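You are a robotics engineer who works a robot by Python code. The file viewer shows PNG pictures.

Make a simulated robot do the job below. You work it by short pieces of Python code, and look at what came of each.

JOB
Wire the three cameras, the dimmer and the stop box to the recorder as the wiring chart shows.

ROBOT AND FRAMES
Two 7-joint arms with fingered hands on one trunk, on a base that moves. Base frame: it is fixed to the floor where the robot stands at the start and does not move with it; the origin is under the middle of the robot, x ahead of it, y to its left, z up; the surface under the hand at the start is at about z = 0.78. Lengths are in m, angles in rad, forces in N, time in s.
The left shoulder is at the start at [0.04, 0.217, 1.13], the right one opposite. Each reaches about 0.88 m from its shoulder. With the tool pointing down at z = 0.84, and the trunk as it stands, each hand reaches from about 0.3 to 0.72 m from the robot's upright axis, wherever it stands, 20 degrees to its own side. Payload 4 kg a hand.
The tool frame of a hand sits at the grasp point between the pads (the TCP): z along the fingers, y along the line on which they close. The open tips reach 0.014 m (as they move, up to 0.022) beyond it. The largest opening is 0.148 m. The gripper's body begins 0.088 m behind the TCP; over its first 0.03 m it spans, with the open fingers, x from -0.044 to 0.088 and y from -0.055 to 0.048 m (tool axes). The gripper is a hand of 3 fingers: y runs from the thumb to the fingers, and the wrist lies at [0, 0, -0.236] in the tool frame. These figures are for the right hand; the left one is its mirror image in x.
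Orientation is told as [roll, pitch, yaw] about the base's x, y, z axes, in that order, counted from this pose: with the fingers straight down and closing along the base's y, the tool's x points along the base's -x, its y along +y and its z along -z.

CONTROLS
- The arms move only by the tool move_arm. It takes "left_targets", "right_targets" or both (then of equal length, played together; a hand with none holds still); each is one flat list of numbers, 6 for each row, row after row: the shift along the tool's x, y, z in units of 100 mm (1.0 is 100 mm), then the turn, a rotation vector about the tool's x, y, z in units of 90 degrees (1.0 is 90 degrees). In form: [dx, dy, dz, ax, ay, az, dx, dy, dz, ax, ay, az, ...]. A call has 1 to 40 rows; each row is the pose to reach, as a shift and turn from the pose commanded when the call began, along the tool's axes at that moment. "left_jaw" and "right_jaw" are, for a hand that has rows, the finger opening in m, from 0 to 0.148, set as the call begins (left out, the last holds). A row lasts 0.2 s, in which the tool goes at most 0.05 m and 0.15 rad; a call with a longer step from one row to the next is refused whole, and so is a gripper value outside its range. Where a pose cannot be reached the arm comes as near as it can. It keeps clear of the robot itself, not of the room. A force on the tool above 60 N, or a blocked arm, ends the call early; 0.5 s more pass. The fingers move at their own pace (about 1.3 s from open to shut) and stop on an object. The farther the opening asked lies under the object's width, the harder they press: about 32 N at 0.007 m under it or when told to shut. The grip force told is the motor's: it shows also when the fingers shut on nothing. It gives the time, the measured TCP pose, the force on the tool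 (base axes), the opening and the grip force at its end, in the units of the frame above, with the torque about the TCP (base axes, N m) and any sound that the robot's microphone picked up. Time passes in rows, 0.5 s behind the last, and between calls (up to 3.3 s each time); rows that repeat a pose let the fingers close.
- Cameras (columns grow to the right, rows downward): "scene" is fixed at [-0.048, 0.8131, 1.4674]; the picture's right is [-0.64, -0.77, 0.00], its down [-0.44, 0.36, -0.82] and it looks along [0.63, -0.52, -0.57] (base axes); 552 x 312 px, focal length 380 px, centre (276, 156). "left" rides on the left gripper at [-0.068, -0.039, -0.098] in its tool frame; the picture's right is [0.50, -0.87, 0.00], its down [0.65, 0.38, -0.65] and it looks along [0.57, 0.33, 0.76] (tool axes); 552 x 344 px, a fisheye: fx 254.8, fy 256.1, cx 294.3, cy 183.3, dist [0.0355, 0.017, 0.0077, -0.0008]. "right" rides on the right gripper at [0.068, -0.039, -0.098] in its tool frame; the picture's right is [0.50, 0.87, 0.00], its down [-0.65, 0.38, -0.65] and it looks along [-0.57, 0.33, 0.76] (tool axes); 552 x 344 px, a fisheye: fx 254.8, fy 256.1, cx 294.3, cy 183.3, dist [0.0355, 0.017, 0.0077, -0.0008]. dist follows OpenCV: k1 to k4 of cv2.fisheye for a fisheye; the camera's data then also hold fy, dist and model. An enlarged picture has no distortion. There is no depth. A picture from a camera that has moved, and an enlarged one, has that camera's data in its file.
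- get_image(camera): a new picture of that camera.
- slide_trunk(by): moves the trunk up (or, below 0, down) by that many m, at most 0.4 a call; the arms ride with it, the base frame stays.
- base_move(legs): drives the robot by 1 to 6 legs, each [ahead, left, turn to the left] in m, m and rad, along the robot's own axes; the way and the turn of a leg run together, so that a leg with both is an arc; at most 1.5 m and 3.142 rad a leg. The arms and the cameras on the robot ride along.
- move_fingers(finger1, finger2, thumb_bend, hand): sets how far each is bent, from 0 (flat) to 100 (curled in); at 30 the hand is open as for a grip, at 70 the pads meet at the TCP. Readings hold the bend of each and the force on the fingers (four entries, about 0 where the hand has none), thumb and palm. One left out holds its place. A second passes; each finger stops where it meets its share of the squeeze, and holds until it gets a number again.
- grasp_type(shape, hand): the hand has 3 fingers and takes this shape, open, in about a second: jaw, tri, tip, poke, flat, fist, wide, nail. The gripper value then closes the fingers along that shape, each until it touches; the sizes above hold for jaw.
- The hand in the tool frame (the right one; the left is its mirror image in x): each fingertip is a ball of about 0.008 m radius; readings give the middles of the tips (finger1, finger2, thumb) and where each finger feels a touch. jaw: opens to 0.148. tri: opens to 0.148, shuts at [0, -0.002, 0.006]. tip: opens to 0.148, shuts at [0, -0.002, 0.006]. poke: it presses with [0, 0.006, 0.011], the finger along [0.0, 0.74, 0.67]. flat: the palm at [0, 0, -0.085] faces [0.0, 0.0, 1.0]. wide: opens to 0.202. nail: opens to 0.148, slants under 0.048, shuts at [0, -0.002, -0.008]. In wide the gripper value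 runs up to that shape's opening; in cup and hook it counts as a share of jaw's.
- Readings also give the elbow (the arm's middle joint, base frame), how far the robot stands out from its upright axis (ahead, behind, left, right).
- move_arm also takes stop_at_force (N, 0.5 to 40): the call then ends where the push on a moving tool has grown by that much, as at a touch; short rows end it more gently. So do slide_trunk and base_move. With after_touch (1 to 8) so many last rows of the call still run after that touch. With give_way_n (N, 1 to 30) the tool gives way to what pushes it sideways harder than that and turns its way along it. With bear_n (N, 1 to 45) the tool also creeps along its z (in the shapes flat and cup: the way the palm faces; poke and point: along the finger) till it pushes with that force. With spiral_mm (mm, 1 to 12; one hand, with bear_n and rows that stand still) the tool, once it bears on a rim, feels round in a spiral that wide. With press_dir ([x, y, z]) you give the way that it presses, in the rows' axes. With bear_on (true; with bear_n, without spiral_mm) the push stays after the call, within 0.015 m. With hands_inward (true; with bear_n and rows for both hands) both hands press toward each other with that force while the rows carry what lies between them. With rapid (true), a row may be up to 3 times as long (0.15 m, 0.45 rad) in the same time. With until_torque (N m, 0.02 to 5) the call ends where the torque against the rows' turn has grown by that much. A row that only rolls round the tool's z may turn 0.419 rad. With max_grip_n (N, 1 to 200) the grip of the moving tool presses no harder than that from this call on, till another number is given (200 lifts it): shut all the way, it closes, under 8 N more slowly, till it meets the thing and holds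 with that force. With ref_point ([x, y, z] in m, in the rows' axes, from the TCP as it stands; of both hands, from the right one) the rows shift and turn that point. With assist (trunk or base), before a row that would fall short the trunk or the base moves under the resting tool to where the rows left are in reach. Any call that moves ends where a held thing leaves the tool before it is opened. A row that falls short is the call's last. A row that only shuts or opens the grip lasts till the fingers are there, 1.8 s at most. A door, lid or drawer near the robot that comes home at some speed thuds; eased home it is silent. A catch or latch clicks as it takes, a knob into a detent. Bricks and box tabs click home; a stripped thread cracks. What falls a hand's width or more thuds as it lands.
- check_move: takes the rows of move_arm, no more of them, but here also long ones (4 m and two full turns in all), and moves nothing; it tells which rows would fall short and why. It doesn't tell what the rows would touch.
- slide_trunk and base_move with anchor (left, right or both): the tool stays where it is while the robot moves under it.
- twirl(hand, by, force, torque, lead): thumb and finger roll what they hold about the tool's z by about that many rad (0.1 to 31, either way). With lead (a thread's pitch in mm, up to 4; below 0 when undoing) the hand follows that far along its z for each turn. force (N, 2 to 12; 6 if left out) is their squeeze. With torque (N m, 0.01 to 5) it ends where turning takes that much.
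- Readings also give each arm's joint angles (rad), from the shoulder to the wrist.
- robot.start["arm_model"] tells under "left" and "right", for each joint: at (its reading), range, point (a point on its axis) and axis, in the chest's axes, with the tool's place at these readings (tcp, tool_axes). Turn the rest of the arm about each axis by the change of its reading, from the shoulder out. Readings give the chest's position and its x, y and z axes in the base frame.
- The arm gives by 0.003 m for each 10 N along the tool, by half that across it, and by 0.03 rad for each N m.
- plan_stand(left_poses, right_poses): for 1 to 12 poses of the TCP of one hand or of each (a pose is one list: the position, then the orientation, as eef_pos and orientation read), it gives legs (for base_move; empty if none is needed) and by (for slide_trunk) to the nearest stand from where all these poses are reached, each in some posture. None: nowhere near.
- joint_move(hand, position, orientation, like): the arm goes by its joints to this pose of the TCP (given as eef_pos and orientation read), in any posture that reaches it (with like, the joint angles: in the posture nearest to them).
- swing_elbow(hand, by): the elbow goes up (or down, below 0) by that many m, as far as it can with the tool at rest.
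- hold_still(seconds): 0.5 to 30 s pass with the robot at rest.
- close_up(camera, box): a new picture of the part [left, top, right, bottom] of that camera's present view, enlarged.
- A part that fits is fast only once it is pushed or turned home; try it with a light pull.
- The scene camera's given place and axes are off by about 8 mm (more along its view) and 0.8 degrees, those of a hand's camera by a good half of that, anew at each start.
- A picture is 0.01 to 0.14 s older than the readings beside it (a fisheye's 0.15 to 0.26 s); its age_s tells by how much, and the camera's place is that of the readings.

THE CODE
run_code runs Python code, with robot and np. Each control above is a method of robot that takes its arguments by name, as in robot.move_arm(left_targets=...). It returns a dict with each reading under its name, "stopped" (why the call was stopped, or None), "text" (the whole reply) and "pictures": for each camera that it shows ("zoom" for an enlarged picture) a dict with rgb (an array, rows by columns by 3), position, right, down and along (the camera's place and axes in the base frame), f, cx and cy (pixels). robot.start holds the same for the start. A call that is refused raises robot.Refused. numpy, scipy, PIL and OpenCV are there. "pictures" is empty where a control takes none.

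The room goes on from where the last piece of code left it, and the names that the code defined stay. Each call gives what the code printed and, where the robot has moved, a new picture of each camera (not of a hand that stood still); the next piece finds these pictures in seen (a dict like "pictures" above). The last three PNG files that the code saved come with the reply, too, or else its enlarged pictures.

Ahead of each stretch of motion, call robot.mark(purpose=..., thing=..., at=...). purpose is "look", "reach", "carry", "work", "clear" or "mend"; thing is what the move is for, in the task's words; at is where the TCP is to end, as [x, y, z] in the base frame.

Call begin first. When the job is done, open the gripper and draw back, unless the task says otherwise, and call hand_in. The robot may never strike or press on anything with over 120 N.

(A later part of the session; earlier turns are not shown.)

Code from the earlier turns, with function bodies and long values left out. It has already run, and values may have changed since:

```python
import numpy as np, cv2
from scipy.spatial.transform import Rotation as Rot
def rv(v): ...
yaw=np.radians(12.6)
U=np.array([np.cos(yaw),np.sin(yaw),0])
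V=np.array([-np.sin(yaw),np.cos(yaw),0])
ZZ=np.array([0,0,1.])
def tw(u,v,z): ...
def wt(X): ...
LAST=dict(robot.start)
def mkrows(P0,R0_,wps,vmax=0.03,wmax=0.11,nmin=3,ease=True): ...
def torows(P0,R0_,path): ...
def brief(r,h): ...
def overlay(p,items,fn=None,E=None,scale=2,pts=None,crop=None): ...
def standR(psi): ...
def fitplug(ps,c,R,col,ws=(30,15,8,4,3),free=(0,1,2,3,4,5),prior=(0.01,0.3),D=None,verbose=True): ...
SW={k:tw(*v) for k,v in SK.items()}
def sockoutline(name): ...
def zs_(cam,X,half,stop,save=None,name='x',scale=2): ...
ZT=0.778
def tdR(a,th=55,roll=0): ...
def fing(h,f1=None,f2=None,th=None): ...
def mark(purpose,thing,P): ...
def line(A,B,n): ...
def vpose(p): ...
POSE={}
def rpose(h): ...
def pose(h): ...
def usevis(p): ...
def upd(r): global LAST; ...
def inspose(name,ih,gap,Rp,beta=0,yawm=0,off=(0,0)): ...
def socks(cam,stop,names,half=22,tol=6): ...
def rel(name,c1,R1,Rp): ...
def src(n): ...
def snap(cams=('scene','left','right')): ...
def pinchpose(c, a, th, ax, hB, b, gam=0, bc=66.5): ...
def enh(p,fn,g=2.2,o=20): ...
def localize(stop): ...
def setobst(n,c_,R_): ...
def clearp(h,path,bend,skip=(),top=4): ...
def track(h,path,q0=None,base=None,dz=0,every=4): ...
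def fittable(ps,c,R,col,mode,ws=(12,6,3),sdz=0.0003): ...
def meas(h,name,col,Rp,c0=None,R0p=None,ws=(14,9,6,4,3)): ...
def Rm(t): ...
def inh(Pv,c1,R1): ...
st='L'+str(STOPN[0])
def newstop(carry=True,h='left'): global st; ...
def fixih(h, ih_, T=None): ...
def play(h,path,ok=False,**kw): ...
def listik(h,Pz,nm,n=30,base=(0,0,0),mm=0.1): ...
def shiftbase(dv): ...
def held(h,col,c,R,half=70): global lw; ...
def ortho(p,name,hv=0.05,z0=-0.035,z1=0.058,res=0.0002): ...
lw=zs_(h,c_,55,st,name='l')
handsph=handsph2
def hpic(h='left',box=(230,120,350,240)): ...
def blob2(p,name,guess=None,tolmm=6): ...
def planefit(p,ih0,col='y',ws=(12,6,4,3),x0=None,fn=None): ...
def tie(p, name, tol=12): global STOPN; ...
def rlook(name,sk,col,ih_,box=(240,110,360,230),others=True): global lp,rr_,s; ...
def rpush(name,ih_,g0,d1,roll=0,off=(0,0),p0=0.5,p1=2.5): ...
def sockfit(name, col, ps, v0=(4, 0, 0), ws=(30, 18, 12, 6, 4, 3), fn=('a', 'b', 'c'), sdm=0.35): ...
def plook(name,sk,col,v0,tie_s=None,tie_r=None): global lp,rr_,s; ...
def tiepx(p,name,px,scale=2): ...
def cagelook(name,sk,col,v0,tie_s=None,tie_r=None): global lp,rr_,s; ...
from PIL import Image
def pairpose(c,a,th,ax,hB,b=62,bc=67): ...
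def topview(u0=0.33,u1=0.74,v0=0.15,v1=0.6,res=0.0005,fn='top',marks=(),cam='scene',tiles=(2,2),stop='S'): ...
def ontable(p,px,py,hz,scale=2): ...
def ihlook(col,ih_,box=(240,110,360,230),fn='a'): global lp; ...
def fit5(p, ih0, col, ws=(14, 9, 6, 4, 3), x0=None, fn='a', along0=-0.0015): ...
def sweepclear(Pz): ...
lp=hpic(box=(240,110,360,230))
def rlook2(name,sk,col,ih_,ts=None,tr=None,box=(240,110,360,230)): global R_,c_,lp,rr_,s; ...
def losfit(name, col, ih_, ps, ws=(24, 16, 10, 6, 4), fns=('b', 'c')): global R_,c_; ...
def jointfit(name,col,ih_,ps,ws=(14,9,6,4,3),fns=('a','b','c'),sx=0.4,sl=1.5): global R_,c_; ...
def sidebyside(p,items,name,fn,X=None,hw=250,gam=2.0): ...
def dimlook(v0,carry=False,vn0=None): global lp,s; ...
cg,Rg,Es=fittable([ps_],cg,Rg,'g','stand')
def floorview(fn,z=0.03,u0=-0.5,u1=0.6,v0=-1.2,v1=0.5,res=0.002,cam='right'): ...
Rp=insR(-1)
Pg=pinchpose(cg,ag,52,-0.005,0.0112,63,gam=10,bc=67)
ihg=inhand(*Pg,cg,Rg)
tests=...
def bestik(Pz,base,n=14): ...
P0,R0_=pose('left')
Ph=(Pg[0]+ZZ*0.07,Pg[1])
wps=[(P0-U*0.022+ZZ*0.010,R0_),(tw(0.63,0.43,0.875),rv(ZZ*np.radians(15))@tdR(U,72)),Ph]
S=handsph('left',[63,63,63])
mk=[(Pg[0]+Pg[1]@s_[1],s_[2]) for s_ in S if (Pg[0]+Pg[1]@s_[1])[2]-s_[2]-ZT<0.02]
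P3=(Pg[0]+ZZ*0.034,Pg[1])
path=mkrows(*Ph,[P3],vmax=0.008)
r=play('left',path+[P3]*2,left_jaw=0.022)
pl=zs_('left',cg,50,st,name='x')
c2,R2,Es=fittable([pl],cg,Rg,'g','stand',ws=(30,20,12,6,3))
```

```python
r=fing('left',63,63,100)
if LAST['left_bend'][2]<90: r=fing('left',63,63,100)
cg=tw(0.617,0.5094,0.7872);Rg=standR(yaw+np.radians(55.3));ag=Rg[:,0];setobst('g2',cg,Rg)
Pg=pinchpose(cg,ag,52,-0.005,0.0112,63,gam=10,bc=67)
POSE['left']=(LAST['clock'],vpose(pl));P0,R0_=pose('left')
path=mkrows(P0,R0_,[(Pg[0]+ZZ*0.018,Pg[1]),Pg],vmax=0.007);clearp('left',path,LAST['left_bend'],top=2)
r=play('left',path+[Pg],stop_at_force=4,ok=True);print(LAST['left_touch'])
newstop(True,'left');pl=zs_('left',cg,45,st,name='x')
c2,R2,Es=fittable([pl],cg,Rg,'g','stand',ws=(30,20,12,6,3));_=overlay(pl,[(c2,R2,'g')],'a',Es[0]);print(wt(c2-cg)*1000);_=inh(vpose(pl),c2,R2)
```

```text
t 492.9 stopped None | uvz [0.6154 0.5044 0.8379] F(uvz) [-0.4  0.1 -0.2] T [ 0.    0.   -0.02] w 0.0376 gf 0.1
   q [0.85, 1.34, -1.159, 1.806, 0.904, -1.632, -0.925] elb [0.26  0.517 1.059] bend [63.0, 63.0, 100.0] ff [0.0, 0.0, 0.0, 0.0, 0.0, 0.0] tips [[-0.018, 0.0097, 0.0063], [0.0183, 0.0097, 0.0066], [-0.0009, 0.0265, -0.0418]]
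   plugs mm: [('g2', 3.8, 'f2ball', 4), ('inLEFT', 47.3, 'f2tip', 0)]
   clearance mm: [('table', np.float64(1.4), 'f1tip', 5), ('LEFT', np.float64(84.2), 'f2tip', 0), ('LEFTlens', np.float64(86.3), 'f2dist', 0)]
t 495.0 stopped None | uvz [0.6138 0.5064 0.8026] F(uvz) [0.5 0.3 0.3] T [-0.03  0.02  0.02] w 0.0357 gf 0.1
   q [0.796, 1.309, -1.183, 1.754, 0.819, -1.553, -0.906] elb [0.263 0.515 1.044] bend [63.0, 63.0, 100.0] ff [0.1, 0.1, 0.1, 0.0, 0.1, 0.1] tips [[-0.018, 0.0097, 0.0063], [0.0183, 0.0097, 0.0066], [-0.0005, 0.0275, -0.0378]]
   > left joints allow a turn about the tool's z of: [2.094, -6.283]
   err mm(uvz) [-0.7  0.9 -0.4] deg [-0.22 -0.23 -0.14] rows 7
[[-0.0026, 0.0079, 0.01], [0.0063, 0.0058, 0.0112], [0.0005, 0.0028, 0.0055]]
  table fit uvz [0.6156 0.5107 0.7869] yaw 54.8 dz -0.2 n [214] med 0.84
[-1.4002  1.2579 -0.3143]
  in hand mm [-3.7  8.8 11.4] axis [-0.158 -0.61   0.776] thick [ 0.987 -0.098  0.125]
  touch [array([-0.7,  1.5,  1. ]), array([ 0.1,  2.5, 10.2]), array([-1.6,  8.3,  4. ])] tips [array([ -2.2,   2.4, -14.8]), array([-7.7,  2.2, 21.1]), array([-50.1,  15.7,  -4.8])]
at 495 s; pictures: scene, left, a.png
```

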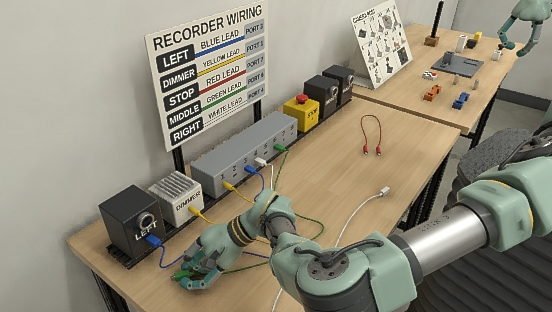

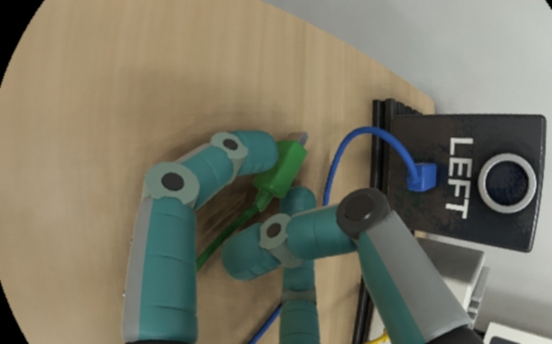

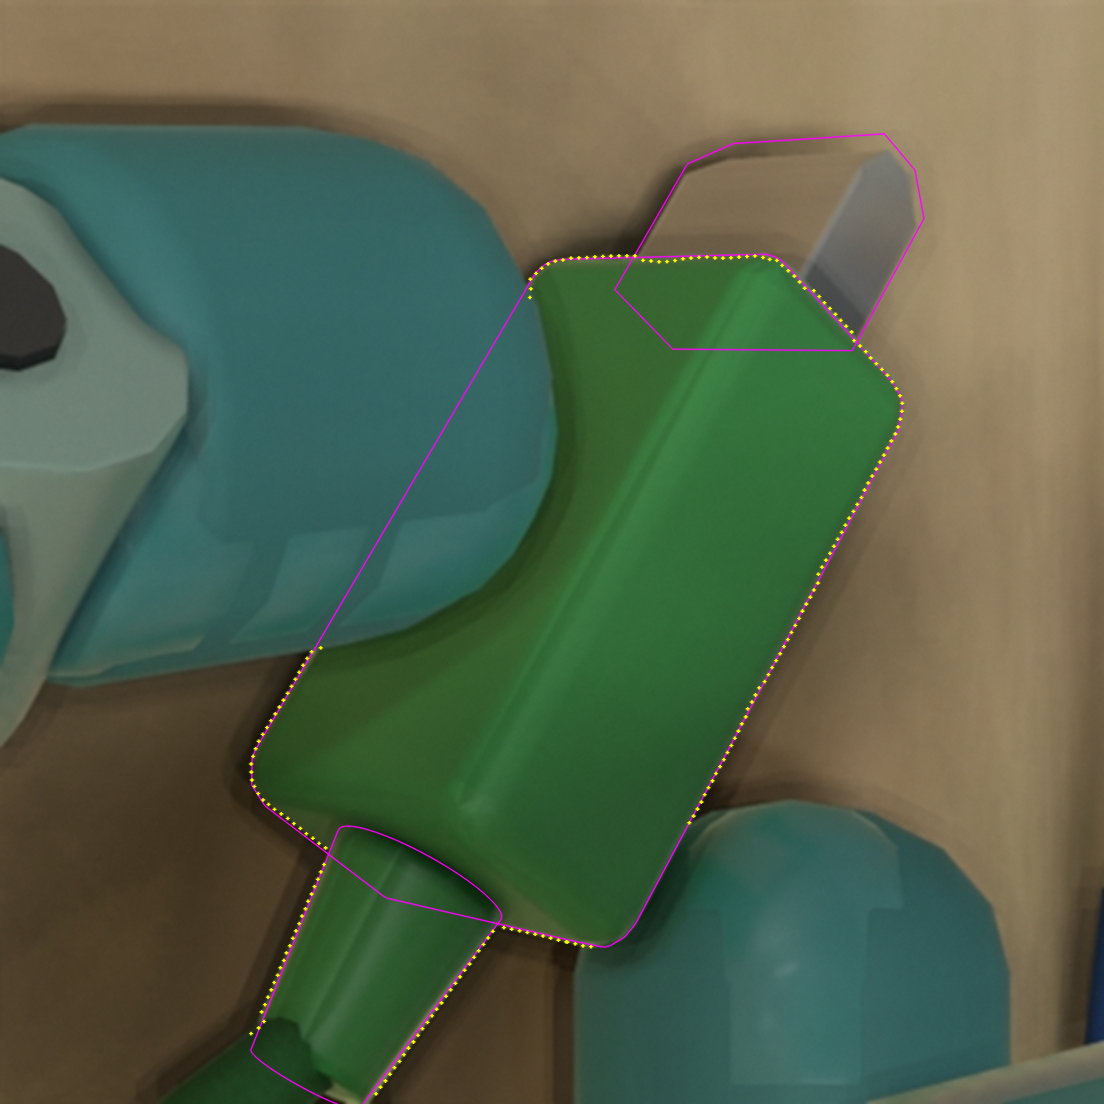

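```python
POSE['left']=(LAST['clock'],vpose(pl));P0,R0_=pose('left');cg,Rg=c2,R2
Pg2=pinchpose(cg,Rg[:,0],52,-0.005,0.0112,63,gam=10,bc=67);d=Pg2[0]-P0;d[2]=0;print(wt(d)*1000,(Pg2[0]-P0)[2]*1000)
Pg2=(P0+d*0.85,R0_)
r=play('left',line((P0,R0_),Pg2,2))
r=fing('left',69.5,69.5)
if min(LAST['left_finger forces'][:2])<6: r=fing('left',69.5,69.5)
c1,R1,ih=held('left','g',cg,Rg,half=50);ih=fixih('left',ih)
```

```text
[-3.4541  0.6708  0.    ] 0.8927336254601625
t 495.6 stopped None | uvz [0.6135 0.5057 0.8023] F(uvz) [0.7 0.3 0.4] T [ 0.02 -0.01  0.01] w 0.0357 gf 0.0
   q [0.791, 1.314, -1.185, 1.759, 0.815, -1.553, -0.899] elb [0.261 0.517 1.046] bend [63.0, 63.0, 100.0] ff [0.0, 0.1, 0.0, 0.1, 0.1, 0.1] tips [[-0.018, 0.0097, 0.0063], [0.0183, 0.0097, 0.0066], [-0.0005, 0.0275, -0.0378]]
   > left joints allow a turn about the tool's z of: [2.094, -6.283]
   err mm(uvz) [ 2.7 -1.2 -0.3] deg [ 0.  0. -0.] rows 2
t 497.0 stopped None | uvz [0.6132 0.5057 0.8018] F(uvz) [0.5 0.6 0.3] T [-0.01  0.04  0.03] w 0.0377 gf 11.9
   q [0.789, 1.314, -1.185, 1.761, 0.815, -1.553, -0.897] elb [0.261 0.517 1.046] bend [67.0, 68.0, 100.0] ff [11.6, 11.6, 0.0, 0.0, 0.0, 0.1] tips [[-0.0107, 0.004, 0.0076], [0.0112, 0.0046, 0.0069], [-0.0005, 0.0275, -0.0378]]
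  fit n [186] med px 0.43 sd(mm,deg) [0.05 0.08 0.06 0.27 0.18 0.22]
  in hand mm [-1.6  2.7 13.2] axis [-0.033 -0.62   0.784] thick [ 0.999 -0.009  0.036]
  touch [array([-5.5,  3.1, -3.9]), array([-6.9,  2.2,  7.3]), None] tips [array([-4.9,  2.3, -9.3]), array([-6.6,  2.6, 12.6]), array([-55.4,  12.2,  -0.9])]
  world [0.617  0.5126 0.7906] [0.6737 0.739  0.0045]
  slide 3.2 mm
at 497 s; pictures: scene, a.png
```

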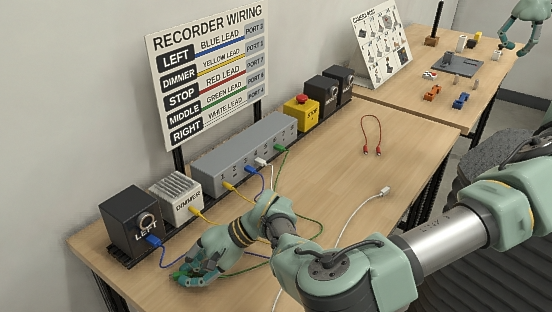

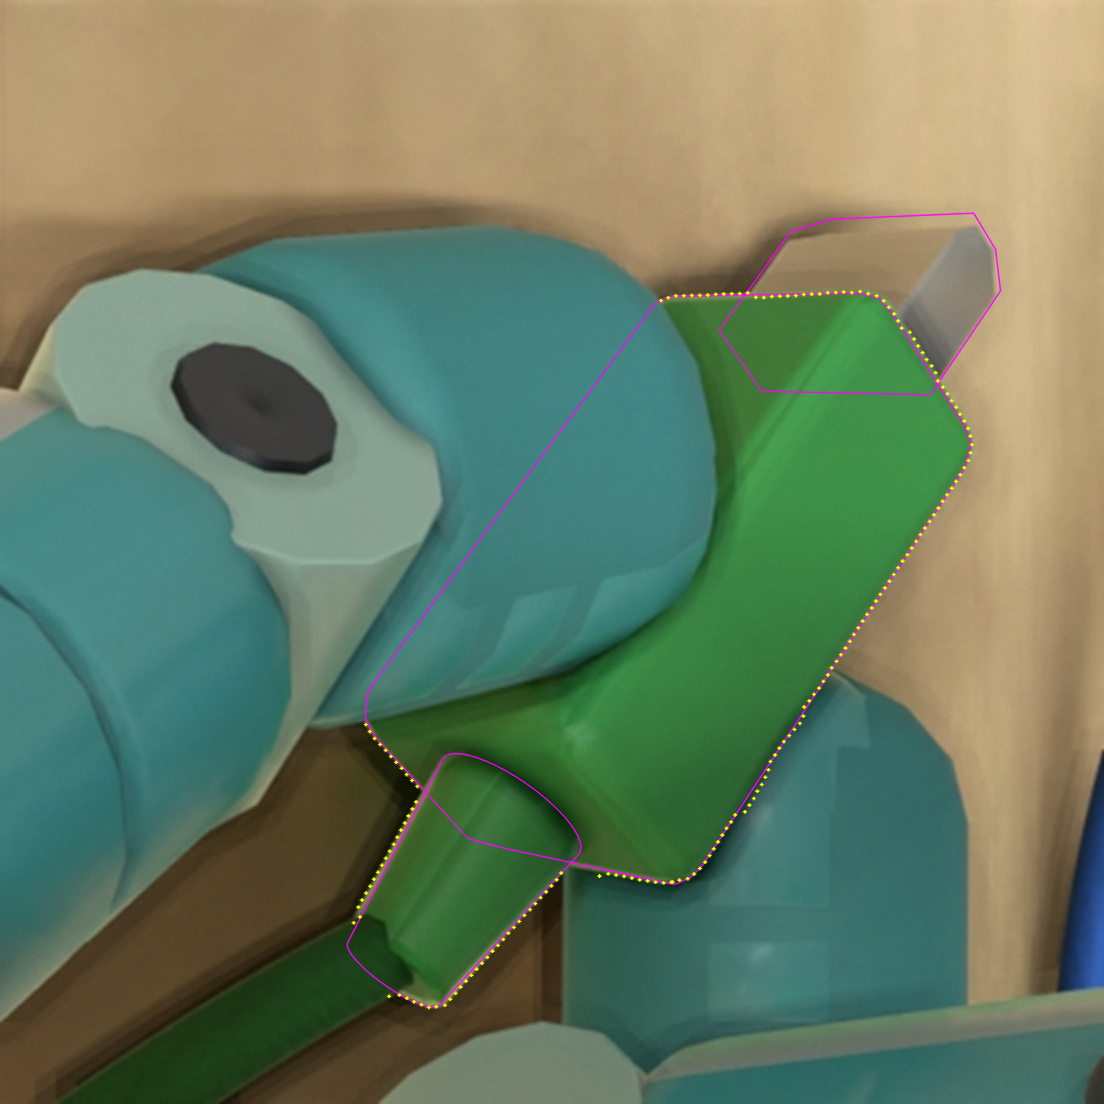

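```python
print((ih[0]*1000).round(1),[(ih[1].T@(np.array(t)-ih[0])*1000).round(1) for t in LAST['left_touch'][:2]])
DV=-0.37
POSE['left']=(LAST['clock'],vpose(lw));P0,R0_=pose('left')
Pi=inspose('MID',ih,0.005,Rp);print(wt(Pi[0]),wt(Pi[1][:,2]))
Pm=(tw(0.635,wt(Pi[0])[1]-DV,0.90),Pi[1])
sl=lambda A_,B_,t:A_@rv(Rot.from_matrix(A_.T@B_).as_rotvec()*t)
wps=[(P0+ZZ*0.03,R0_),(tw(0.605,0.46,0.885),sl(R0_,Pm[1],0.2)),(tw(0.61,0.28,0.905),sl(R0_,Pm[1],0.65)),Pm]
path=mkrows(P0,R0_,wps,vmax=0.03,wmax=0.1);print(len(path))
clearp('left',path,LAST['left_bend'],skip=('g2',));q_=track('left',path,every=3)
print(robot.check_move(left_targets=torows(P0,R0_,path))['text'])
track('left',line((Pm[0]+V*DV,Pm[1]),Pi,4),q0=q_,base=shiftbase(DV),every=2)
```

```text
[ 0.   3.7 15.8] [array([-6.9,  5.5, -5.6]), array([-8.3,  4.5,  5.6])]
[ 0.6811 -0.2863  0.8347] [ 0.784   0.6198 -0.0358]
22
   plugs mm: [('inLEFT', 51.3, 'f2tip', 2), ('in4', 63.8, 'f2tip', 19), ('in6', 68.4, 'f2dist', 21), ('in3', 69.6, 'f2tip', 17)]
   clearance mm: [('table', np.float64(12.2), 'f1tip', 0), ('rec', np.float64(76.7), 'f2tip', 21), ('LEFTlens', np.float64(82.8), 'f2tip', 3)]
    2 [ 0.84  1.33 -1.16  1.81  0.9  -1.64 -0.93] elb [0.26 0.52 1.06] m 0.70 dq 0.06
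    5 [ 0.91  1.25 -1.18  1.95  0.99 -2.07 -1.  ] elb [0.28 0.5  1.05] m 0.56 dq 0.14
    8 [ 0.92  1.09 -1.21  2.01  1.1  -2.49 -0.98] elb [0.32 0.47 1.02] m 0.37 dq 0.15
    11 [ 0.69  0.81 -0.9   2.    0.99 -2.86 -1.23] elb [0.33 0.4  0.94] m 0.00 dq 0.29
    14 [ 0.66  0.58 -0.89  1.92  0.69 -2.86 -1.63] elb [0.34 0.33 0.89] m 0.00 dq 0.10
    17 [ 0.74  0.42 -1.04  1.78  0.58 -2.86 -1.84] elb [0.36 0.27 0.89] m 0.00 dq 0.06
    20 [ 0.84  0.29 -1.21  1.6   0.59 -2.85 -1.94] elb [0.37 0.21 0.9 ] m 0.01 dq 0.05
    21 [ 0.85  0.27 -1.23  1.58  0.59 -2.85 -1.95] elb [0.38 0.21 0.9 ] m 0.01 dq 0.02
every row is in reach
left fingertips at the last pose, as now bent (base frame): [[0.596, 0.238, 0.912], [0.595, 0.238, 0.89], [0.549, 0.217, 0.902]]
    1 [ 0.91  0.26 -1.36  1.41  0.58 -2.68 -1.91] elb [ 0.39 -0.17  0.92] m 0.18 dq 0.09
    3 [ 0.96  0.23 -1.48  1.22  0.56 -2.48 -1.9 ] elb [ 0.39 -0.19  0.93] m 0.38 dq 0.10
at 497 s; pictures: scene
```

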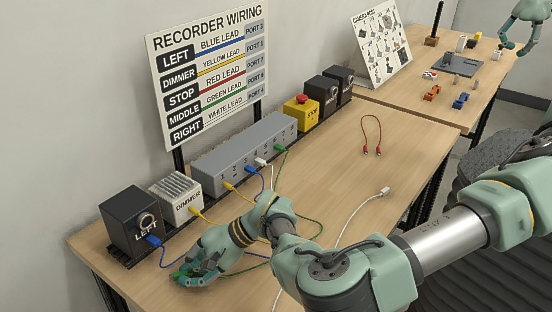

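```python
Rm=rv(ZZ*np.radians(-25))@Pi[1];Pm=(tw(0.640,wt(Pi[0])[1]-DV+0.01,0.90),Rm)
wps=[(P0+ZZ*0.03,R0_),(tw(0.61,0.46,0.885),rv(ZZ*np.radians(-8))@sl(R0_,Rm,0.2)),(tw(0.625,0.28,0.905),rv(ZZ*np.radians(-8))@sl(R0_,Rm,0.62)),Pm]
path=mkrows(P0,R0_,wps,vmax=0.03,wmax=0.1);print(len(path))
clearp('left',path,LAST['left_bend'],skip=('g2',));q_=track('left',path,every=3)
print(robot.check_move(left_targets=torows(P0,R0_,path))['text'])
track('left',line((Pm[0]+V*DV,Pm[1]),Pi,6),q0=q_,base=shiftbase(DV),every=2)
print([wt(P_+R_@(ih[0]+ih[1][:,0]*0.0244)).round(3) for P_,R_ in path[::4]+path[-1:]])
```

```text
24
   plugs mm: [('inLEFT', 50.7, 'f2tip', 2), ('in4', 54.6, 'f2dist', 21), ('in3', 58.7, 'f2dist', 19), ('y2', 62.6, 'f2tip', 15)]
   clearance mm: [('table', np.float64(12.2), 'f1tip', 0), ('rec', np.float64(67.3), 'f2tip', 23), ('LEFTlens', np.float64(81.3), 'f2tip', 4)]
    2 [ 0.83  1.34 -1.16  1.81  0.88 -1.62 -0.93] elb [0.26 0.52 1.06] m 0.70 dq 0.03
    5 [ 0.85  1.37 -1.19  1.96  0.77 -1.68 -1.1 ] elb [0.25 0.53 1.07] m 0.55 dq 0.06
    8 [ 0.84  1.33 -1.23  2.07  0.63 -1.78 -1.23] elb [0.26 0.52 1.06] m 0.44 dq 0.05
    11 [ 0.85  1.21 -1.29  2.13  0.53 -1.98 -1.37] elb [0.29 0.5  1.03] m 0.39 dq 0.07
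    14 [ 0.89  1.04 -1.37  2.13  0.46 -2.15 -1.55] elb [0.32 0.46 1.  ] m 0.38 dq 0.06
    17 [ 0.94  0.88 -1.47  2.09  0.43 -2.25 -1.75] elb [0.35 0.41 0.98] m 0.42 dq 0.07
    20 [ 1.01  0.7  -1.58  2.    0.43 -2.33 -1.96] elb [0.39 0.35 0.97] m 0.51 dq 0.07
    23 [ 1.06  0.59 -1.65  1.93  0.44 -2.36 -2.08] elb [0.4  0.31 0.97] m 0.51 dq 0.02
every row is in reach
left fingertips at the last pose, as now bent (base frame): [[0.602, 0.247, 0.912], [0.601, 0.248, 0.89], [0.551, 0.248, 0.902]]
    1 [ 0.99  0.48 -1.55  1.73  0.48 -2.44 -2.04] elb [ 0.4  -0.1   0.95] m 0.43 dq 0.10
    3 [ 0.95  0.36 -1.48  1.5   0.49 -2.47 -1.99] elb [ 0.39 -0.14  0.93] m 0.39 dq 0.12
    5 [ 0.94  0.22 -1.44  1.22  0.5  -2.46 -1.95] elb [ 0.39 -0.19  0.92] m 0.40 dq 0.15
[array([0.636, 0.531, 0.797]), array([0.638, 0.511, 0.859]), array([0.643, 0.451, 0.888]), array([0.654, 0.357, 0.903]), array([0.664, 0.253, 0.906]), array([0.673, 0.141, 0.903]), array([0.677, 0.091, 0.899])]
at 497 s; pictures: scene
```

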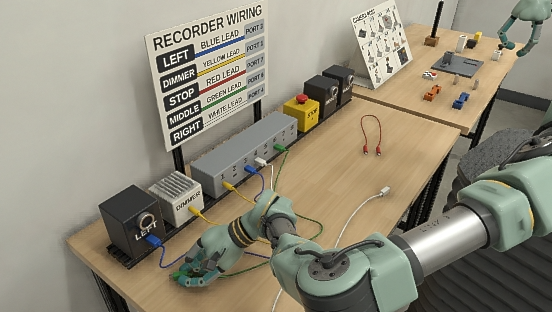

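```python
Pm=(tw(0.634,wt(Pi[0])[1]-DV+0.01,0.90),Rm);wps[-1]=Pm
path=mkrows(P0,R0_,wps,vmax=0.03,wmax=0.1)
mark('carry','green plug to the middle camera',Pi[0])
r=play('left',path);print(LAST['left_touch'])
snap();topview(0.30,0.74,-0.45,0.60,0.001,'top5',tiles=(2,4))
```

```text
t 503.1 stopped None | uvz [0.6303 0.0963 0.9018] F(uvz) [-0.3 -0.  -0.1] T [ 0.01 -0.02  0.03] w 0.0376 gf 12.3
   q [1.047, 0.616, -1.625, 1.991, 0.447, -2.4, -2.08] elb [0.402 0.319 0.964] bend [68.0, 67.0, 100.0] ff [11.4, 11.7, 0.0, 0.0, 0.0, 0.0] tips [[-0.0107, 0.004, 0.0076], [0.0112, 0.0046, 0.0069], [-0.0005, 0.0275, -0.0378]]
   > left joints allow a turn about the tool's z of: [1.92, -5.061]
   err mm(uvz) [-4.8  2.2  0.9] deg [ 0.46 -0.22 -0.03] rows 24
[[-0.0059, 0.0036, 0.0065], [0.0061, 0.0056, 0.0068], None]
at 503 s; pictures: scene, left, top5.png
```

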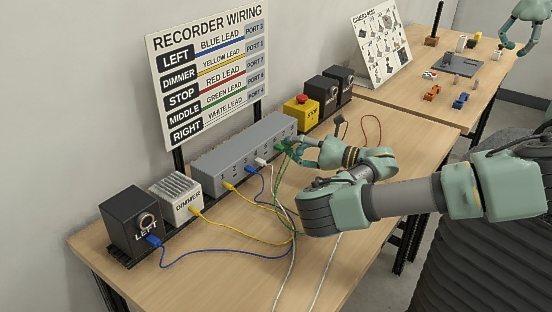

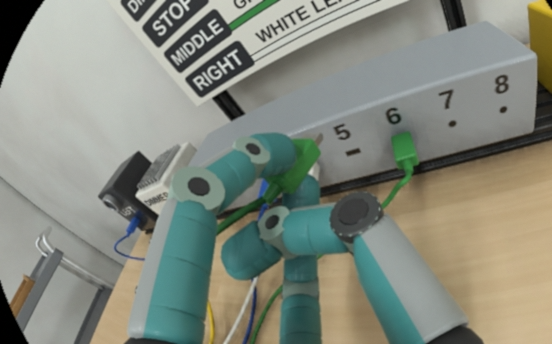

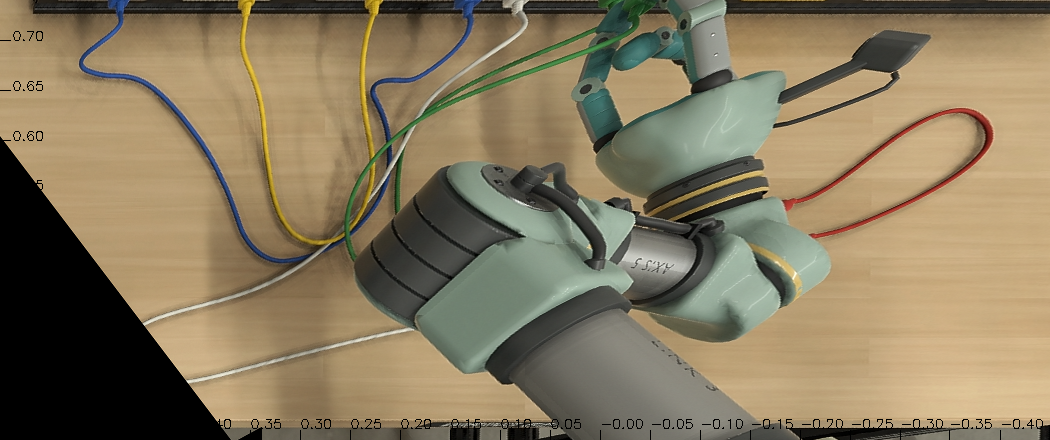

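```python
pb=V*DV
Pbefore=rpose('left')
r=upd(robot.base_move(legs=[[float(pb[0]),float(pb[1]),0.0]]));brief(r,'left');print(r.get('robot x, y, heading'),pb,r.get('chest position'),r.get('chest axes'))
POSE.clear();BASE=tuple(r['robot x, y, heading'])
snap();topview(0.30,0.74,-0.45,0.60,0.001,'top6',tiles=(2,4))
```

```text
t 505.9 stopped None | uvz [ 0.6307 -0.2777  0.9006] F(uvz) [-0.  -0.6 -0.6] T [0.02 0.01 0.01] w 0.0375 gf 11.6
   q [1.045, 0.616, -1.627, 1.991, 0.445, -2.4, -2.08] elb [ 0.397 -0.051  0.965] bend [68.0, 67.0, 100.0] ff [11.6, 11.6, 0.1, 0.0, 0.0, 0.0] tips [[-0.0107, 0.004, 0.0076], [0.0112, 0.0046, 0.0069], [-0.0005, 0.0275, -0.0378]]
[0.0835, -0.3589, -0.007] [ 0.0863 -0.3598 -0.    ] [0.0886, -0.3617, 1.1231] [[1.0, -0.0044, -0.0039], [0.0044, 1.0, 0.0019], [0.0039, -0.002, 1.0]]
at 506 s; pictures: scene, right, left, top6.png
```

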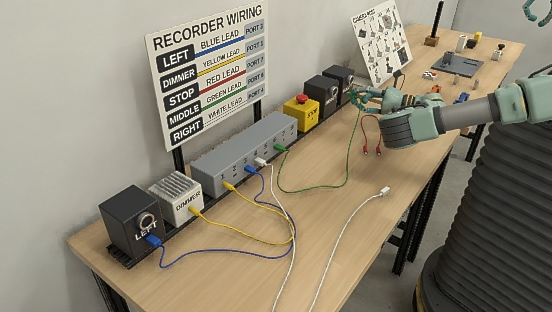

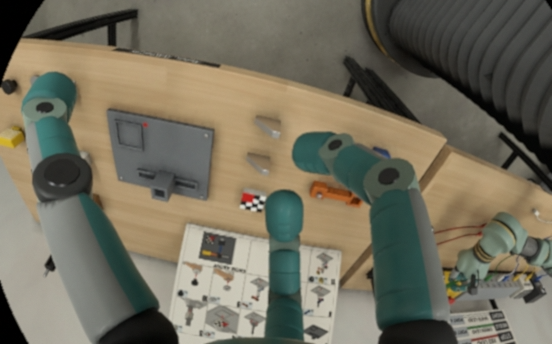

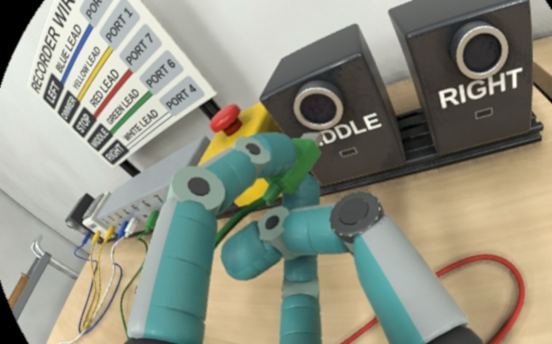

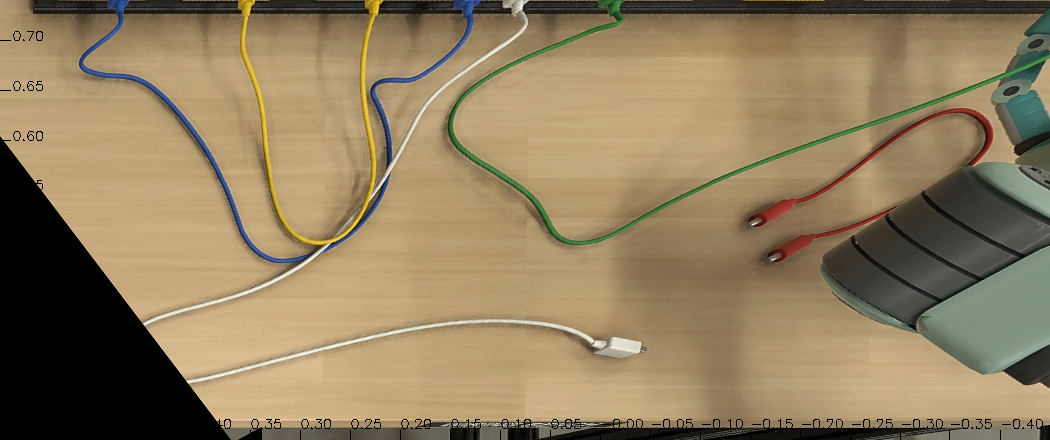

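```python
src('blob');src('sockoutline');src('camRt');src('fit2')
newstop(False,'left')
zs=[zs_('left',SW[k],22,st,name='z'+k) for k in ('MID','RIGHT')]
ims=[overlay(enh(z_,None,2.0,5),[],None,pts=[sockoutline(k)]) for z_,k in zip(zs,('MID','RIGHT'))]
Image.fromarray(cv2.resize(np.hstack(ims),None,fx=0.5,fy=0.5,interpolation=cv2.INTER_AREA)).save('d1.png')
socks('left',st,['MID','RIGHT'],tol=10)
```

```text
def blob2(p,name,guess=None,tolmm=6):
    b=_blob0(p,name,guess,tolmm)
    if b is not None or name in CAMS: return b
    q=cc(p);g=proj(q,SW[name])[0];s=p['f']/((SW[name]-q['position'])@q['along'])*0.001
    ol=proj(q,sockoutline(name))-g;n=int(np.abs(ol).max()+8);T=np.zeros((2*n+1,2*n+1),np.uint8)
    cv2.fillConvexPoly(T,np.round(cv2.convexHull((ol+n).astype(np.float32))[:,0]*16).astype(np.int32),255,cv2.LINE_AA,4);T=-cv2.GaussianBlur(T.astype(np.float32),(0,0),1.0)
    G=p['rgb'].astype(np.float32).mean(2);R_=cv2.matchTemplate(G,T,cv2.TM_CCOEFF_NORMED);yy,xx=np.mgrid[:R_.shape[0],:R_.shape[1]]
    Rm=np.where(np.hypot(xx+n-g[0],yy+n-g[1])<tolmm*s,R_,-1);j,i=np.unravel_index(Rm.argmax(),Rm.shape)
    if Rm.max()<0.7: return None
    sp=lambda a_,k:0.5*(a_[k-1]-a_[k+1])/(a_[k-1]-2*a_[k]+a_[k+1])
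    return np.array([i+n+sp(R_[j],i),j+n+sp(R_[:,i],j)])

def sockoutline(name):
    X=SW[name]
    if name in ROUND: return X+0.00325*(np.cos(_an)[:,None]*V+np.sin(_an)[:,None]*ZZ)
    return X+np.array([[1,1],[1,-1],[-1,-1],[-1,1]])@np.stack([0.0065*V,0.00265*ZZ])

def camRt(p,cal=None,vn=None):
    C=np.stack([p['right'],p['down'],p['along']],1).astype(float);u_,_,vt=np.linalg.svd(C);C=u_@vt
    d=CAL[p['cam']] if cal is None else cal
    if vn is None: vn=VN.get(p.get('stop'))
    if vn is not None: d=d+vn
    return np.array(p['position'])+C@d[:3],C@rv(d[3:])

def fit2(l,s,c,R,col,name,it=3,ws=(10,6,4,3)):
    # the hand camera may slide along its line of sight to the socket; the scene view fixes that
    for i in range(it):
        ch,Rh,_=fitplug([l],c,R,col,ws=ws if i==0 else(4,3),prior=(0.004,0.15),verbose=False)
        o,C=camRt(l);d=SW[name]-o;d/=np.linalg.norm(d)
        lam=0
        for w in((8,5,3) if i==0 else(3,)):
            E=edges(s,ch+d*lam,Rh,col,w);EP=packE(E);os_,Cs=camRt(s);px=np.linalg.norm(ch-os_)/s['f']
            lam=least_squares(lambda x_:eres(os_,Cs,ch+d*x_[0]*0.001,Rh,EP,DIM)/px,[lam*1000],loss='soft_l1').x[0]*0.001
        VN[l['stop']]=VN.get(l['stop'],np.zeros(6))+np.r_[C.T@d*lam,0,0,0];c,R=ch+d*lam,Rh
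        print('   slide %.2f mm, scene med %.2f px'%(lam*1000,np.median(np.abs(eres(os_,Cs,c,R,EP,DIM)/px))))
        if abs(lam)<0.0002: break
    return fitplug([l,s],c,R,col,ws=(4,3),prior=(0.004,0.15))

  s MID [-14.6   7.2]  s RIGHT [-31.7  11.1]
at 506 s; pictures: d1.png
```

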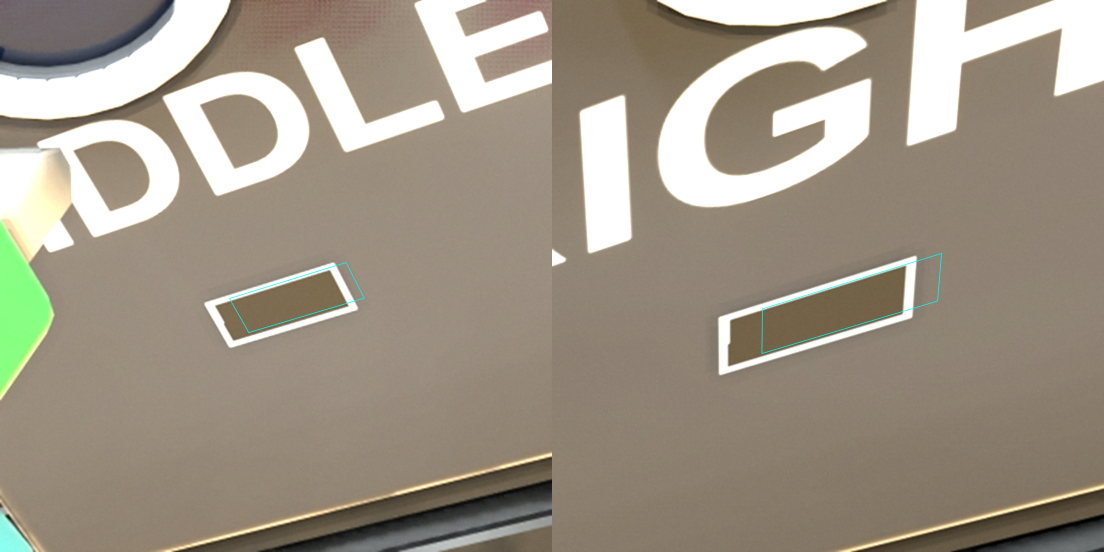

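```python
localize(st)
lw=hpic(box=(240,110,360,230));Pv=vpose(lw)
c1,R1,Es=fitplug([lw],Pv[0]+Pv[1]@ih[0],Pv[1]@ih[1],'g',ws=(14,9,6,4,3),prior=(0.004,0.2));ih=fixih('left',inh(Pv,c1,R1));print((ih[0]*1000).round(1))
usevis(lw);P0,R0_=pose('left')
Pi=inspose('MID',ih,0.007,Rp,1.5)
path=mkrows(P0,R0_,[(Pi[0]-U*0.022+ZZ*0.016,sl(R0_,Pi[1],0.75)),Pi],vmax=0.014,wmax=0.08)
clearp('left',path,LAST['left_bend'],skip=('g2',));track('left',path,every=3);print([wt(P_+R_@(ih[0]+ih[1][:,0]*0.0244)).round(3) for P_,R_ in path])
print(robot.check_move(left_targets=torows(P0,R0_,path))['text'])
```

```text
loc L143 [ 0.5 -0.2 -1.3] [0.09 0.21 0.02] res 0.5
  fit n [158] med px 0.55 sd(mm,deg) [0.08 0.13 0.12 0.44 0.3  0.33]
  in hand mm [-1.5  2.5 12.4] axis [-0.015 -0.626  0.78 ] thick [ 1.    -0.003  0.017]
  touch [array([-5.1,  2. , -5.6]), array([-6.4,  1.3,  8.1]), None] tips [array([-4.5,  1.8, -9.3]), array([-5.8,  1.9, 12.6]), array([-54.8,  12. ,   0.1])]
  slide 2.4 mm
[-0.3  3.3 14.3]
  visual-read tcp mm [-0.4  1.2 -1.7] [-0.04  0.06 -0.23]
   plugs mm: [('r2', 96.1, 'f2base', 0), ('r1', 104.7, 'f2prox', 0), ('w2', 270.2, 'wrist', 0), ('in6', 307.3, 'f2dip', 0)]
   clearance mm: [('table', np.float64(8.2), 'f2pip', 7), ('MIDlens', np.float64(27.2), 'f1tip', 7), ('MID', np.float64(30.4), 'f1tip', 7)]
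    2 [ 0.94  0.47 -1.51  1.75  0.48 -2.5  -2.03] elb [ 0.39 -0.1   0.93] m 0.36 dq 0.11
    5 [ 0.92  0.28 -1.42  1.35  0.5  -2.51 -1.97] elb [ 0.39 -0.17  0.92] m 0.35 dq 0.13
    7 [ 0.94  0.22 -1.43  1.21  0.5  -2.46 -1.96] elb [ 0.39 -0.19  0.92] m 0.40 dq 0.05
[array([ 0.667, -0.281,  0.894]), array([ 0.67 , -0.28 ,  0.886]), array([ 0.676, -0.279,  0.874]), array([ 0.684, -0.278,  0.862]), array([ 0.692, -0.278,  0.851]), array([ 0.702, -0.276,  0.842]), array([ 0.71 , -0.274,  0.837]), array([ 0.714, -0.274,  0.834])]
every row is in reach
left fingertips at the last pose, as now bent (base frame): [[0.729, -0.11, 0.848], [0.727, -0.11, 0.826], [0.682, -0.131, 0.839]]
at 506 s; pictures: scene, 1925_zoom.png
```

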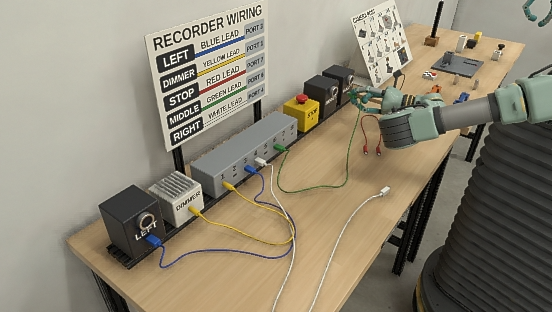

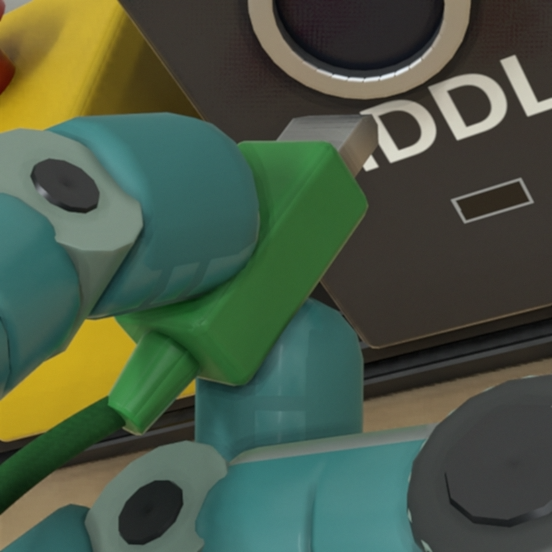

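```python
zm=zs_('left',SW['MID']+ZZ*0.015,60,st,name='zm');MIDREF=ortho(zm,'MID');zr=zs_('left',SW['RIGHT']+ZZ*0.015,70,st,name='zr');RIGHTREF=ortho(zr,'RIGHT')
Image.fromarray(np.hstack([MIDREF,RIGHTREF])).save('d2.png')
r=play('left',path+[path[-1]]*2);print(LAST['left_touch'])
newstop(False,'left');socks('left',st,['MID','RIGHT'],tol=8);localize(st)
l=hpic(box=(250,100,370,220));Pv=vpose(l)
c1,R1,Es=fitplug([l],Pv[0]+Pv[1]@ih[0],Pv[1]@ih[1],'g',ws=(14,9,6,4,3),prior=(0.004,0.2));ih=fixih('left',inh(Pv,c1,R1));c1,R1=Pv[0]+Pv[1]@ih[0],Pv[1]@ih[1];rel('MID',c1,R1,Rp)
overlay(enh(l,None,1.8,5),[(c1,R1,'g')],'a',Es[0],pts=[sockoutline('MID')])
s=zs_('scene',SW['MID']-U*0.015,8,'S',name='s');_=overlay(enh(s,None,1.8,5),[(c1,R1,'g')],'b',pts=[sockoutline('MID')])
```

```text
t 508.2 stopped None | uvz [ 0.681  -0.2828  0.8358] F(uvz) [ 0.1 -0.3 -0.3] T [0.02 0.01 0.01] w 0.0376 gf 10.9
   q [0.934, 0.25, -1.4, 1.272, 0.497, -2.498, -1.972] elb [ 0.389 -0.177  0.916] bend [68.0, 67.0, 100.0] ff [11.4, 11.7, 0.1, 0.1, 0.0, 0.0] tips [[-0.0107, 0.004, 0.0076], [0.0112, 0.0046, 0.0069], [-0.0005, 0.0275, -0.0378]]
   > left joints allow a turn about the tool's z of: [1.571, -5.236]
   err mm(uvz) [ 0.5  3.6 -0.8] deg [-0.23  0.04 -0.15] rows 10
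[[-0.006, 0.0034, 0.0073], [0.0066, 0.0045, 0.0065], None]
  s MID [ 0.6 -0.7]
  loc L144 [-0.  0.  0.] [-0. -0. -0.] res 0.0
  fit n [161] med px 0.31 sd(mm,deg) [0.05 0.08 0.07 0.29 0.18 0.26]
  in hand mm [-1.6  2.4 12.4] axis [-0.008 -0.626  0.78 ] thick [1.    0.013 0.021]
  touch [array([-4.6,  2.3, -4.5]), array([-6. ,  2.3,  8.1]), None] tips [array([-4.7,  1.5, -9.2]), array([-5.8,  2. , 12.7]), array([-54.9,  11.8,   0.3])]
  slide 3.3 mm
tip - socket (u,v,z) mm [-6.54  2.74 -0.51]  roll/pitch/yaw deg [0.9 1.9 0. ]
at 508 s; pictures: scene, left, d2.png, a.png, b.png
```

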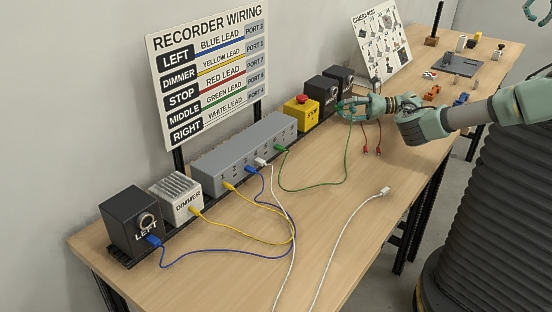

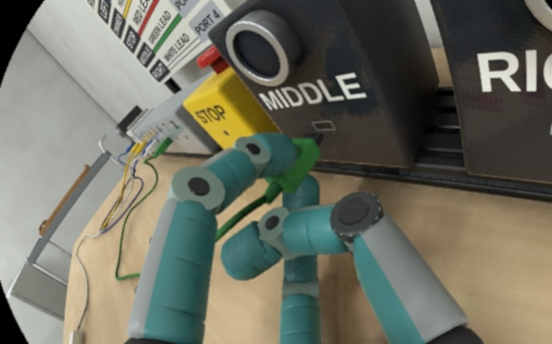

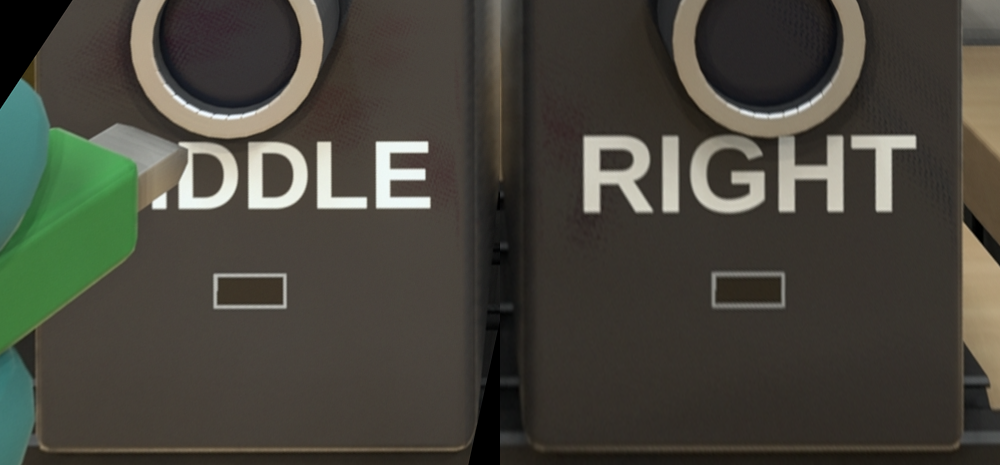

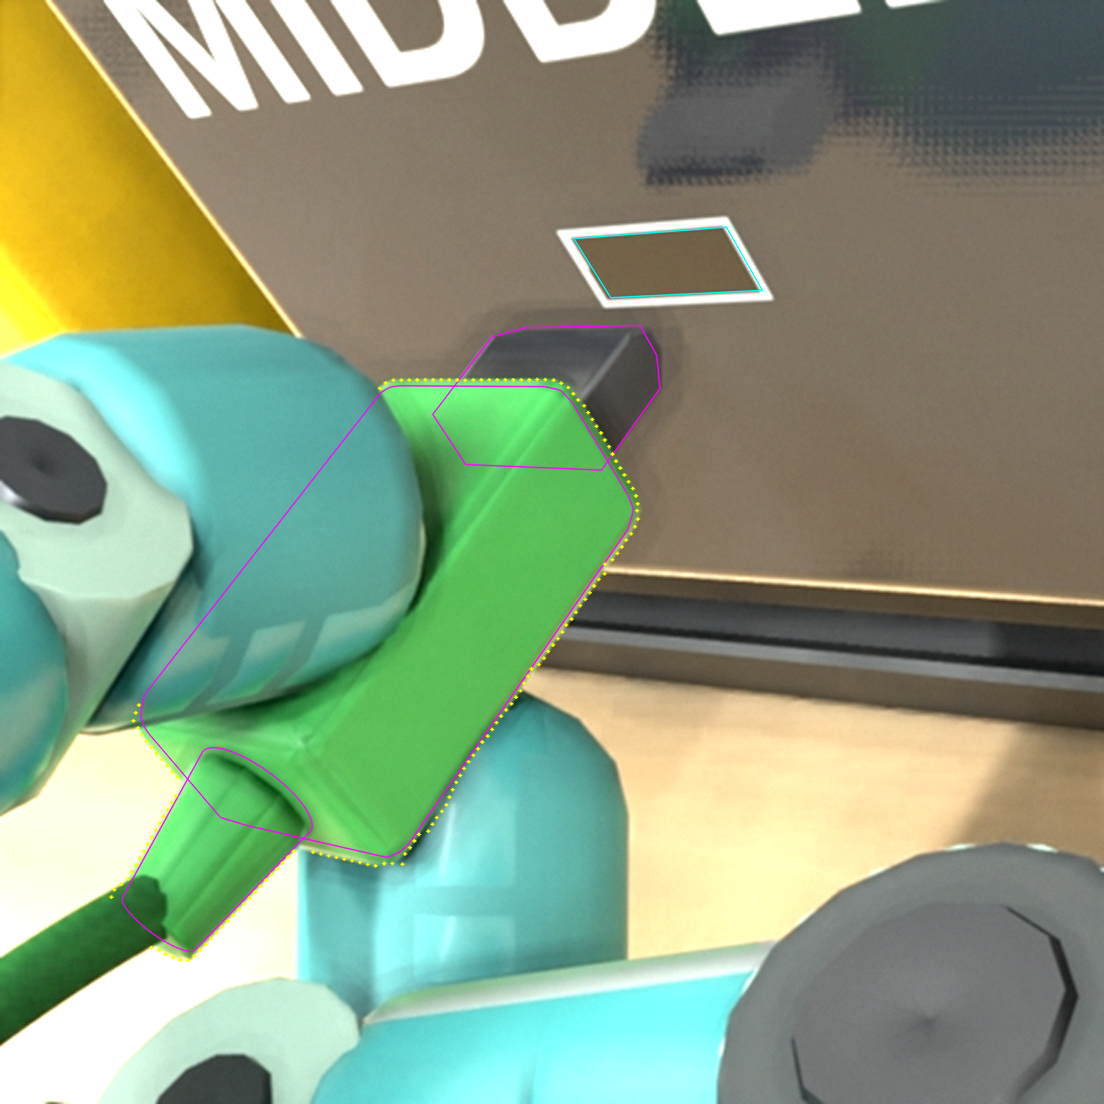

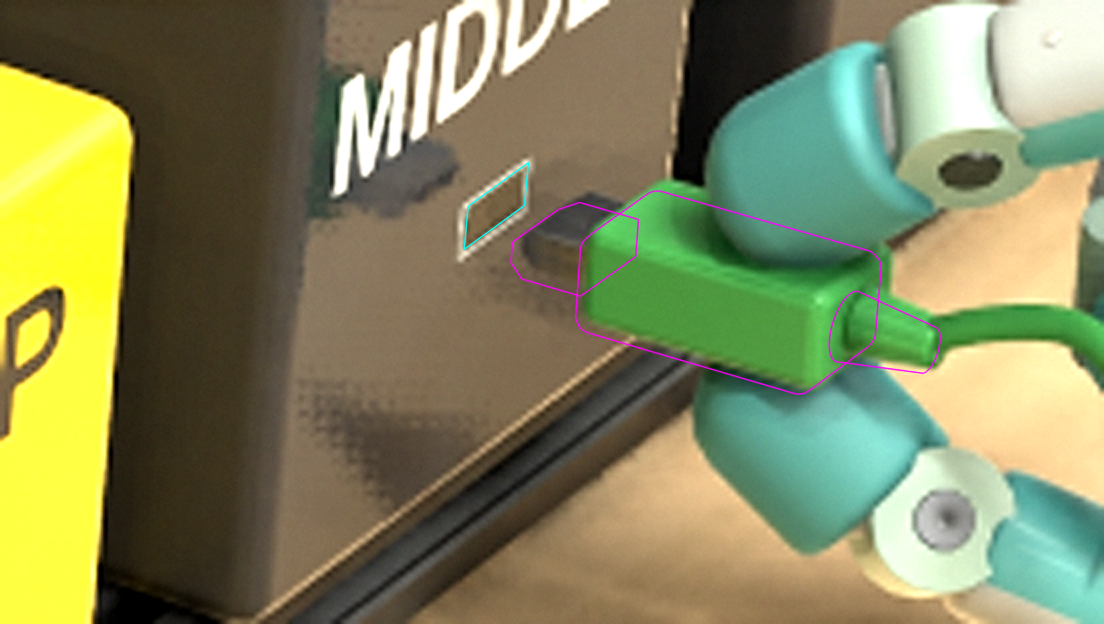

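```python
tie(s,'MID');TSM=s['stop']
c3,R3=meas('left','MID','g',Rp,c1,R1)
```

```text
Traceback (most recent call last):
  File "code447", line 1, in <module>
    tie(s,'MID');TSM=s['stop']
    ~~~^^^^^^^^^
  File "code356", line 5, in tie
    e=(b-proj(cc(p),SW[name])[0])/p['f']*y[2];VN[key][:2]=-e;print('  tied',p['cam'],(e*1000).round(2))
       ~^~~~~~~~~~~~~~~~~~~~~~~~
TypeError: unsupported operand type(s) for -: 'NoneType' and 'float'
at 508 s; pictures: none, as the robot has not moved
```

```python
s['stop']=None
c3,R3=meas('left','MID','g',Rp,c1,R1,ws=(16,9,6,4,3))
```

```text
slide 2.03 mm, scene med 1.06 px
   slide 0.13 mm, scene med 1.33 px
  fit n [163, 89] med px 0.47 sd(mm,deg) [0.03 0.03 0.03 0.39 0.09 0.11]
tip - socket (u,v,z) mm [-6.75  1.06  0.51]  roll/pitch/yaw deg [-0.6  1.3 -1.2]
  vis [ 0.6813 -0.2816  0.834 ] read [ 0.681  -0.2828  0.8358]
  in hand mm [-1.6  2.4 12.3] axis [-0.02  -0.643  0.766] thick [ 1.    -0.014  0.014]
  touch in plug [array([-4.4,  2.4, -4.5]), array([-6. ,  2.1,  8.1]), None]
at 508 s; pictures: a.png, b.png
```

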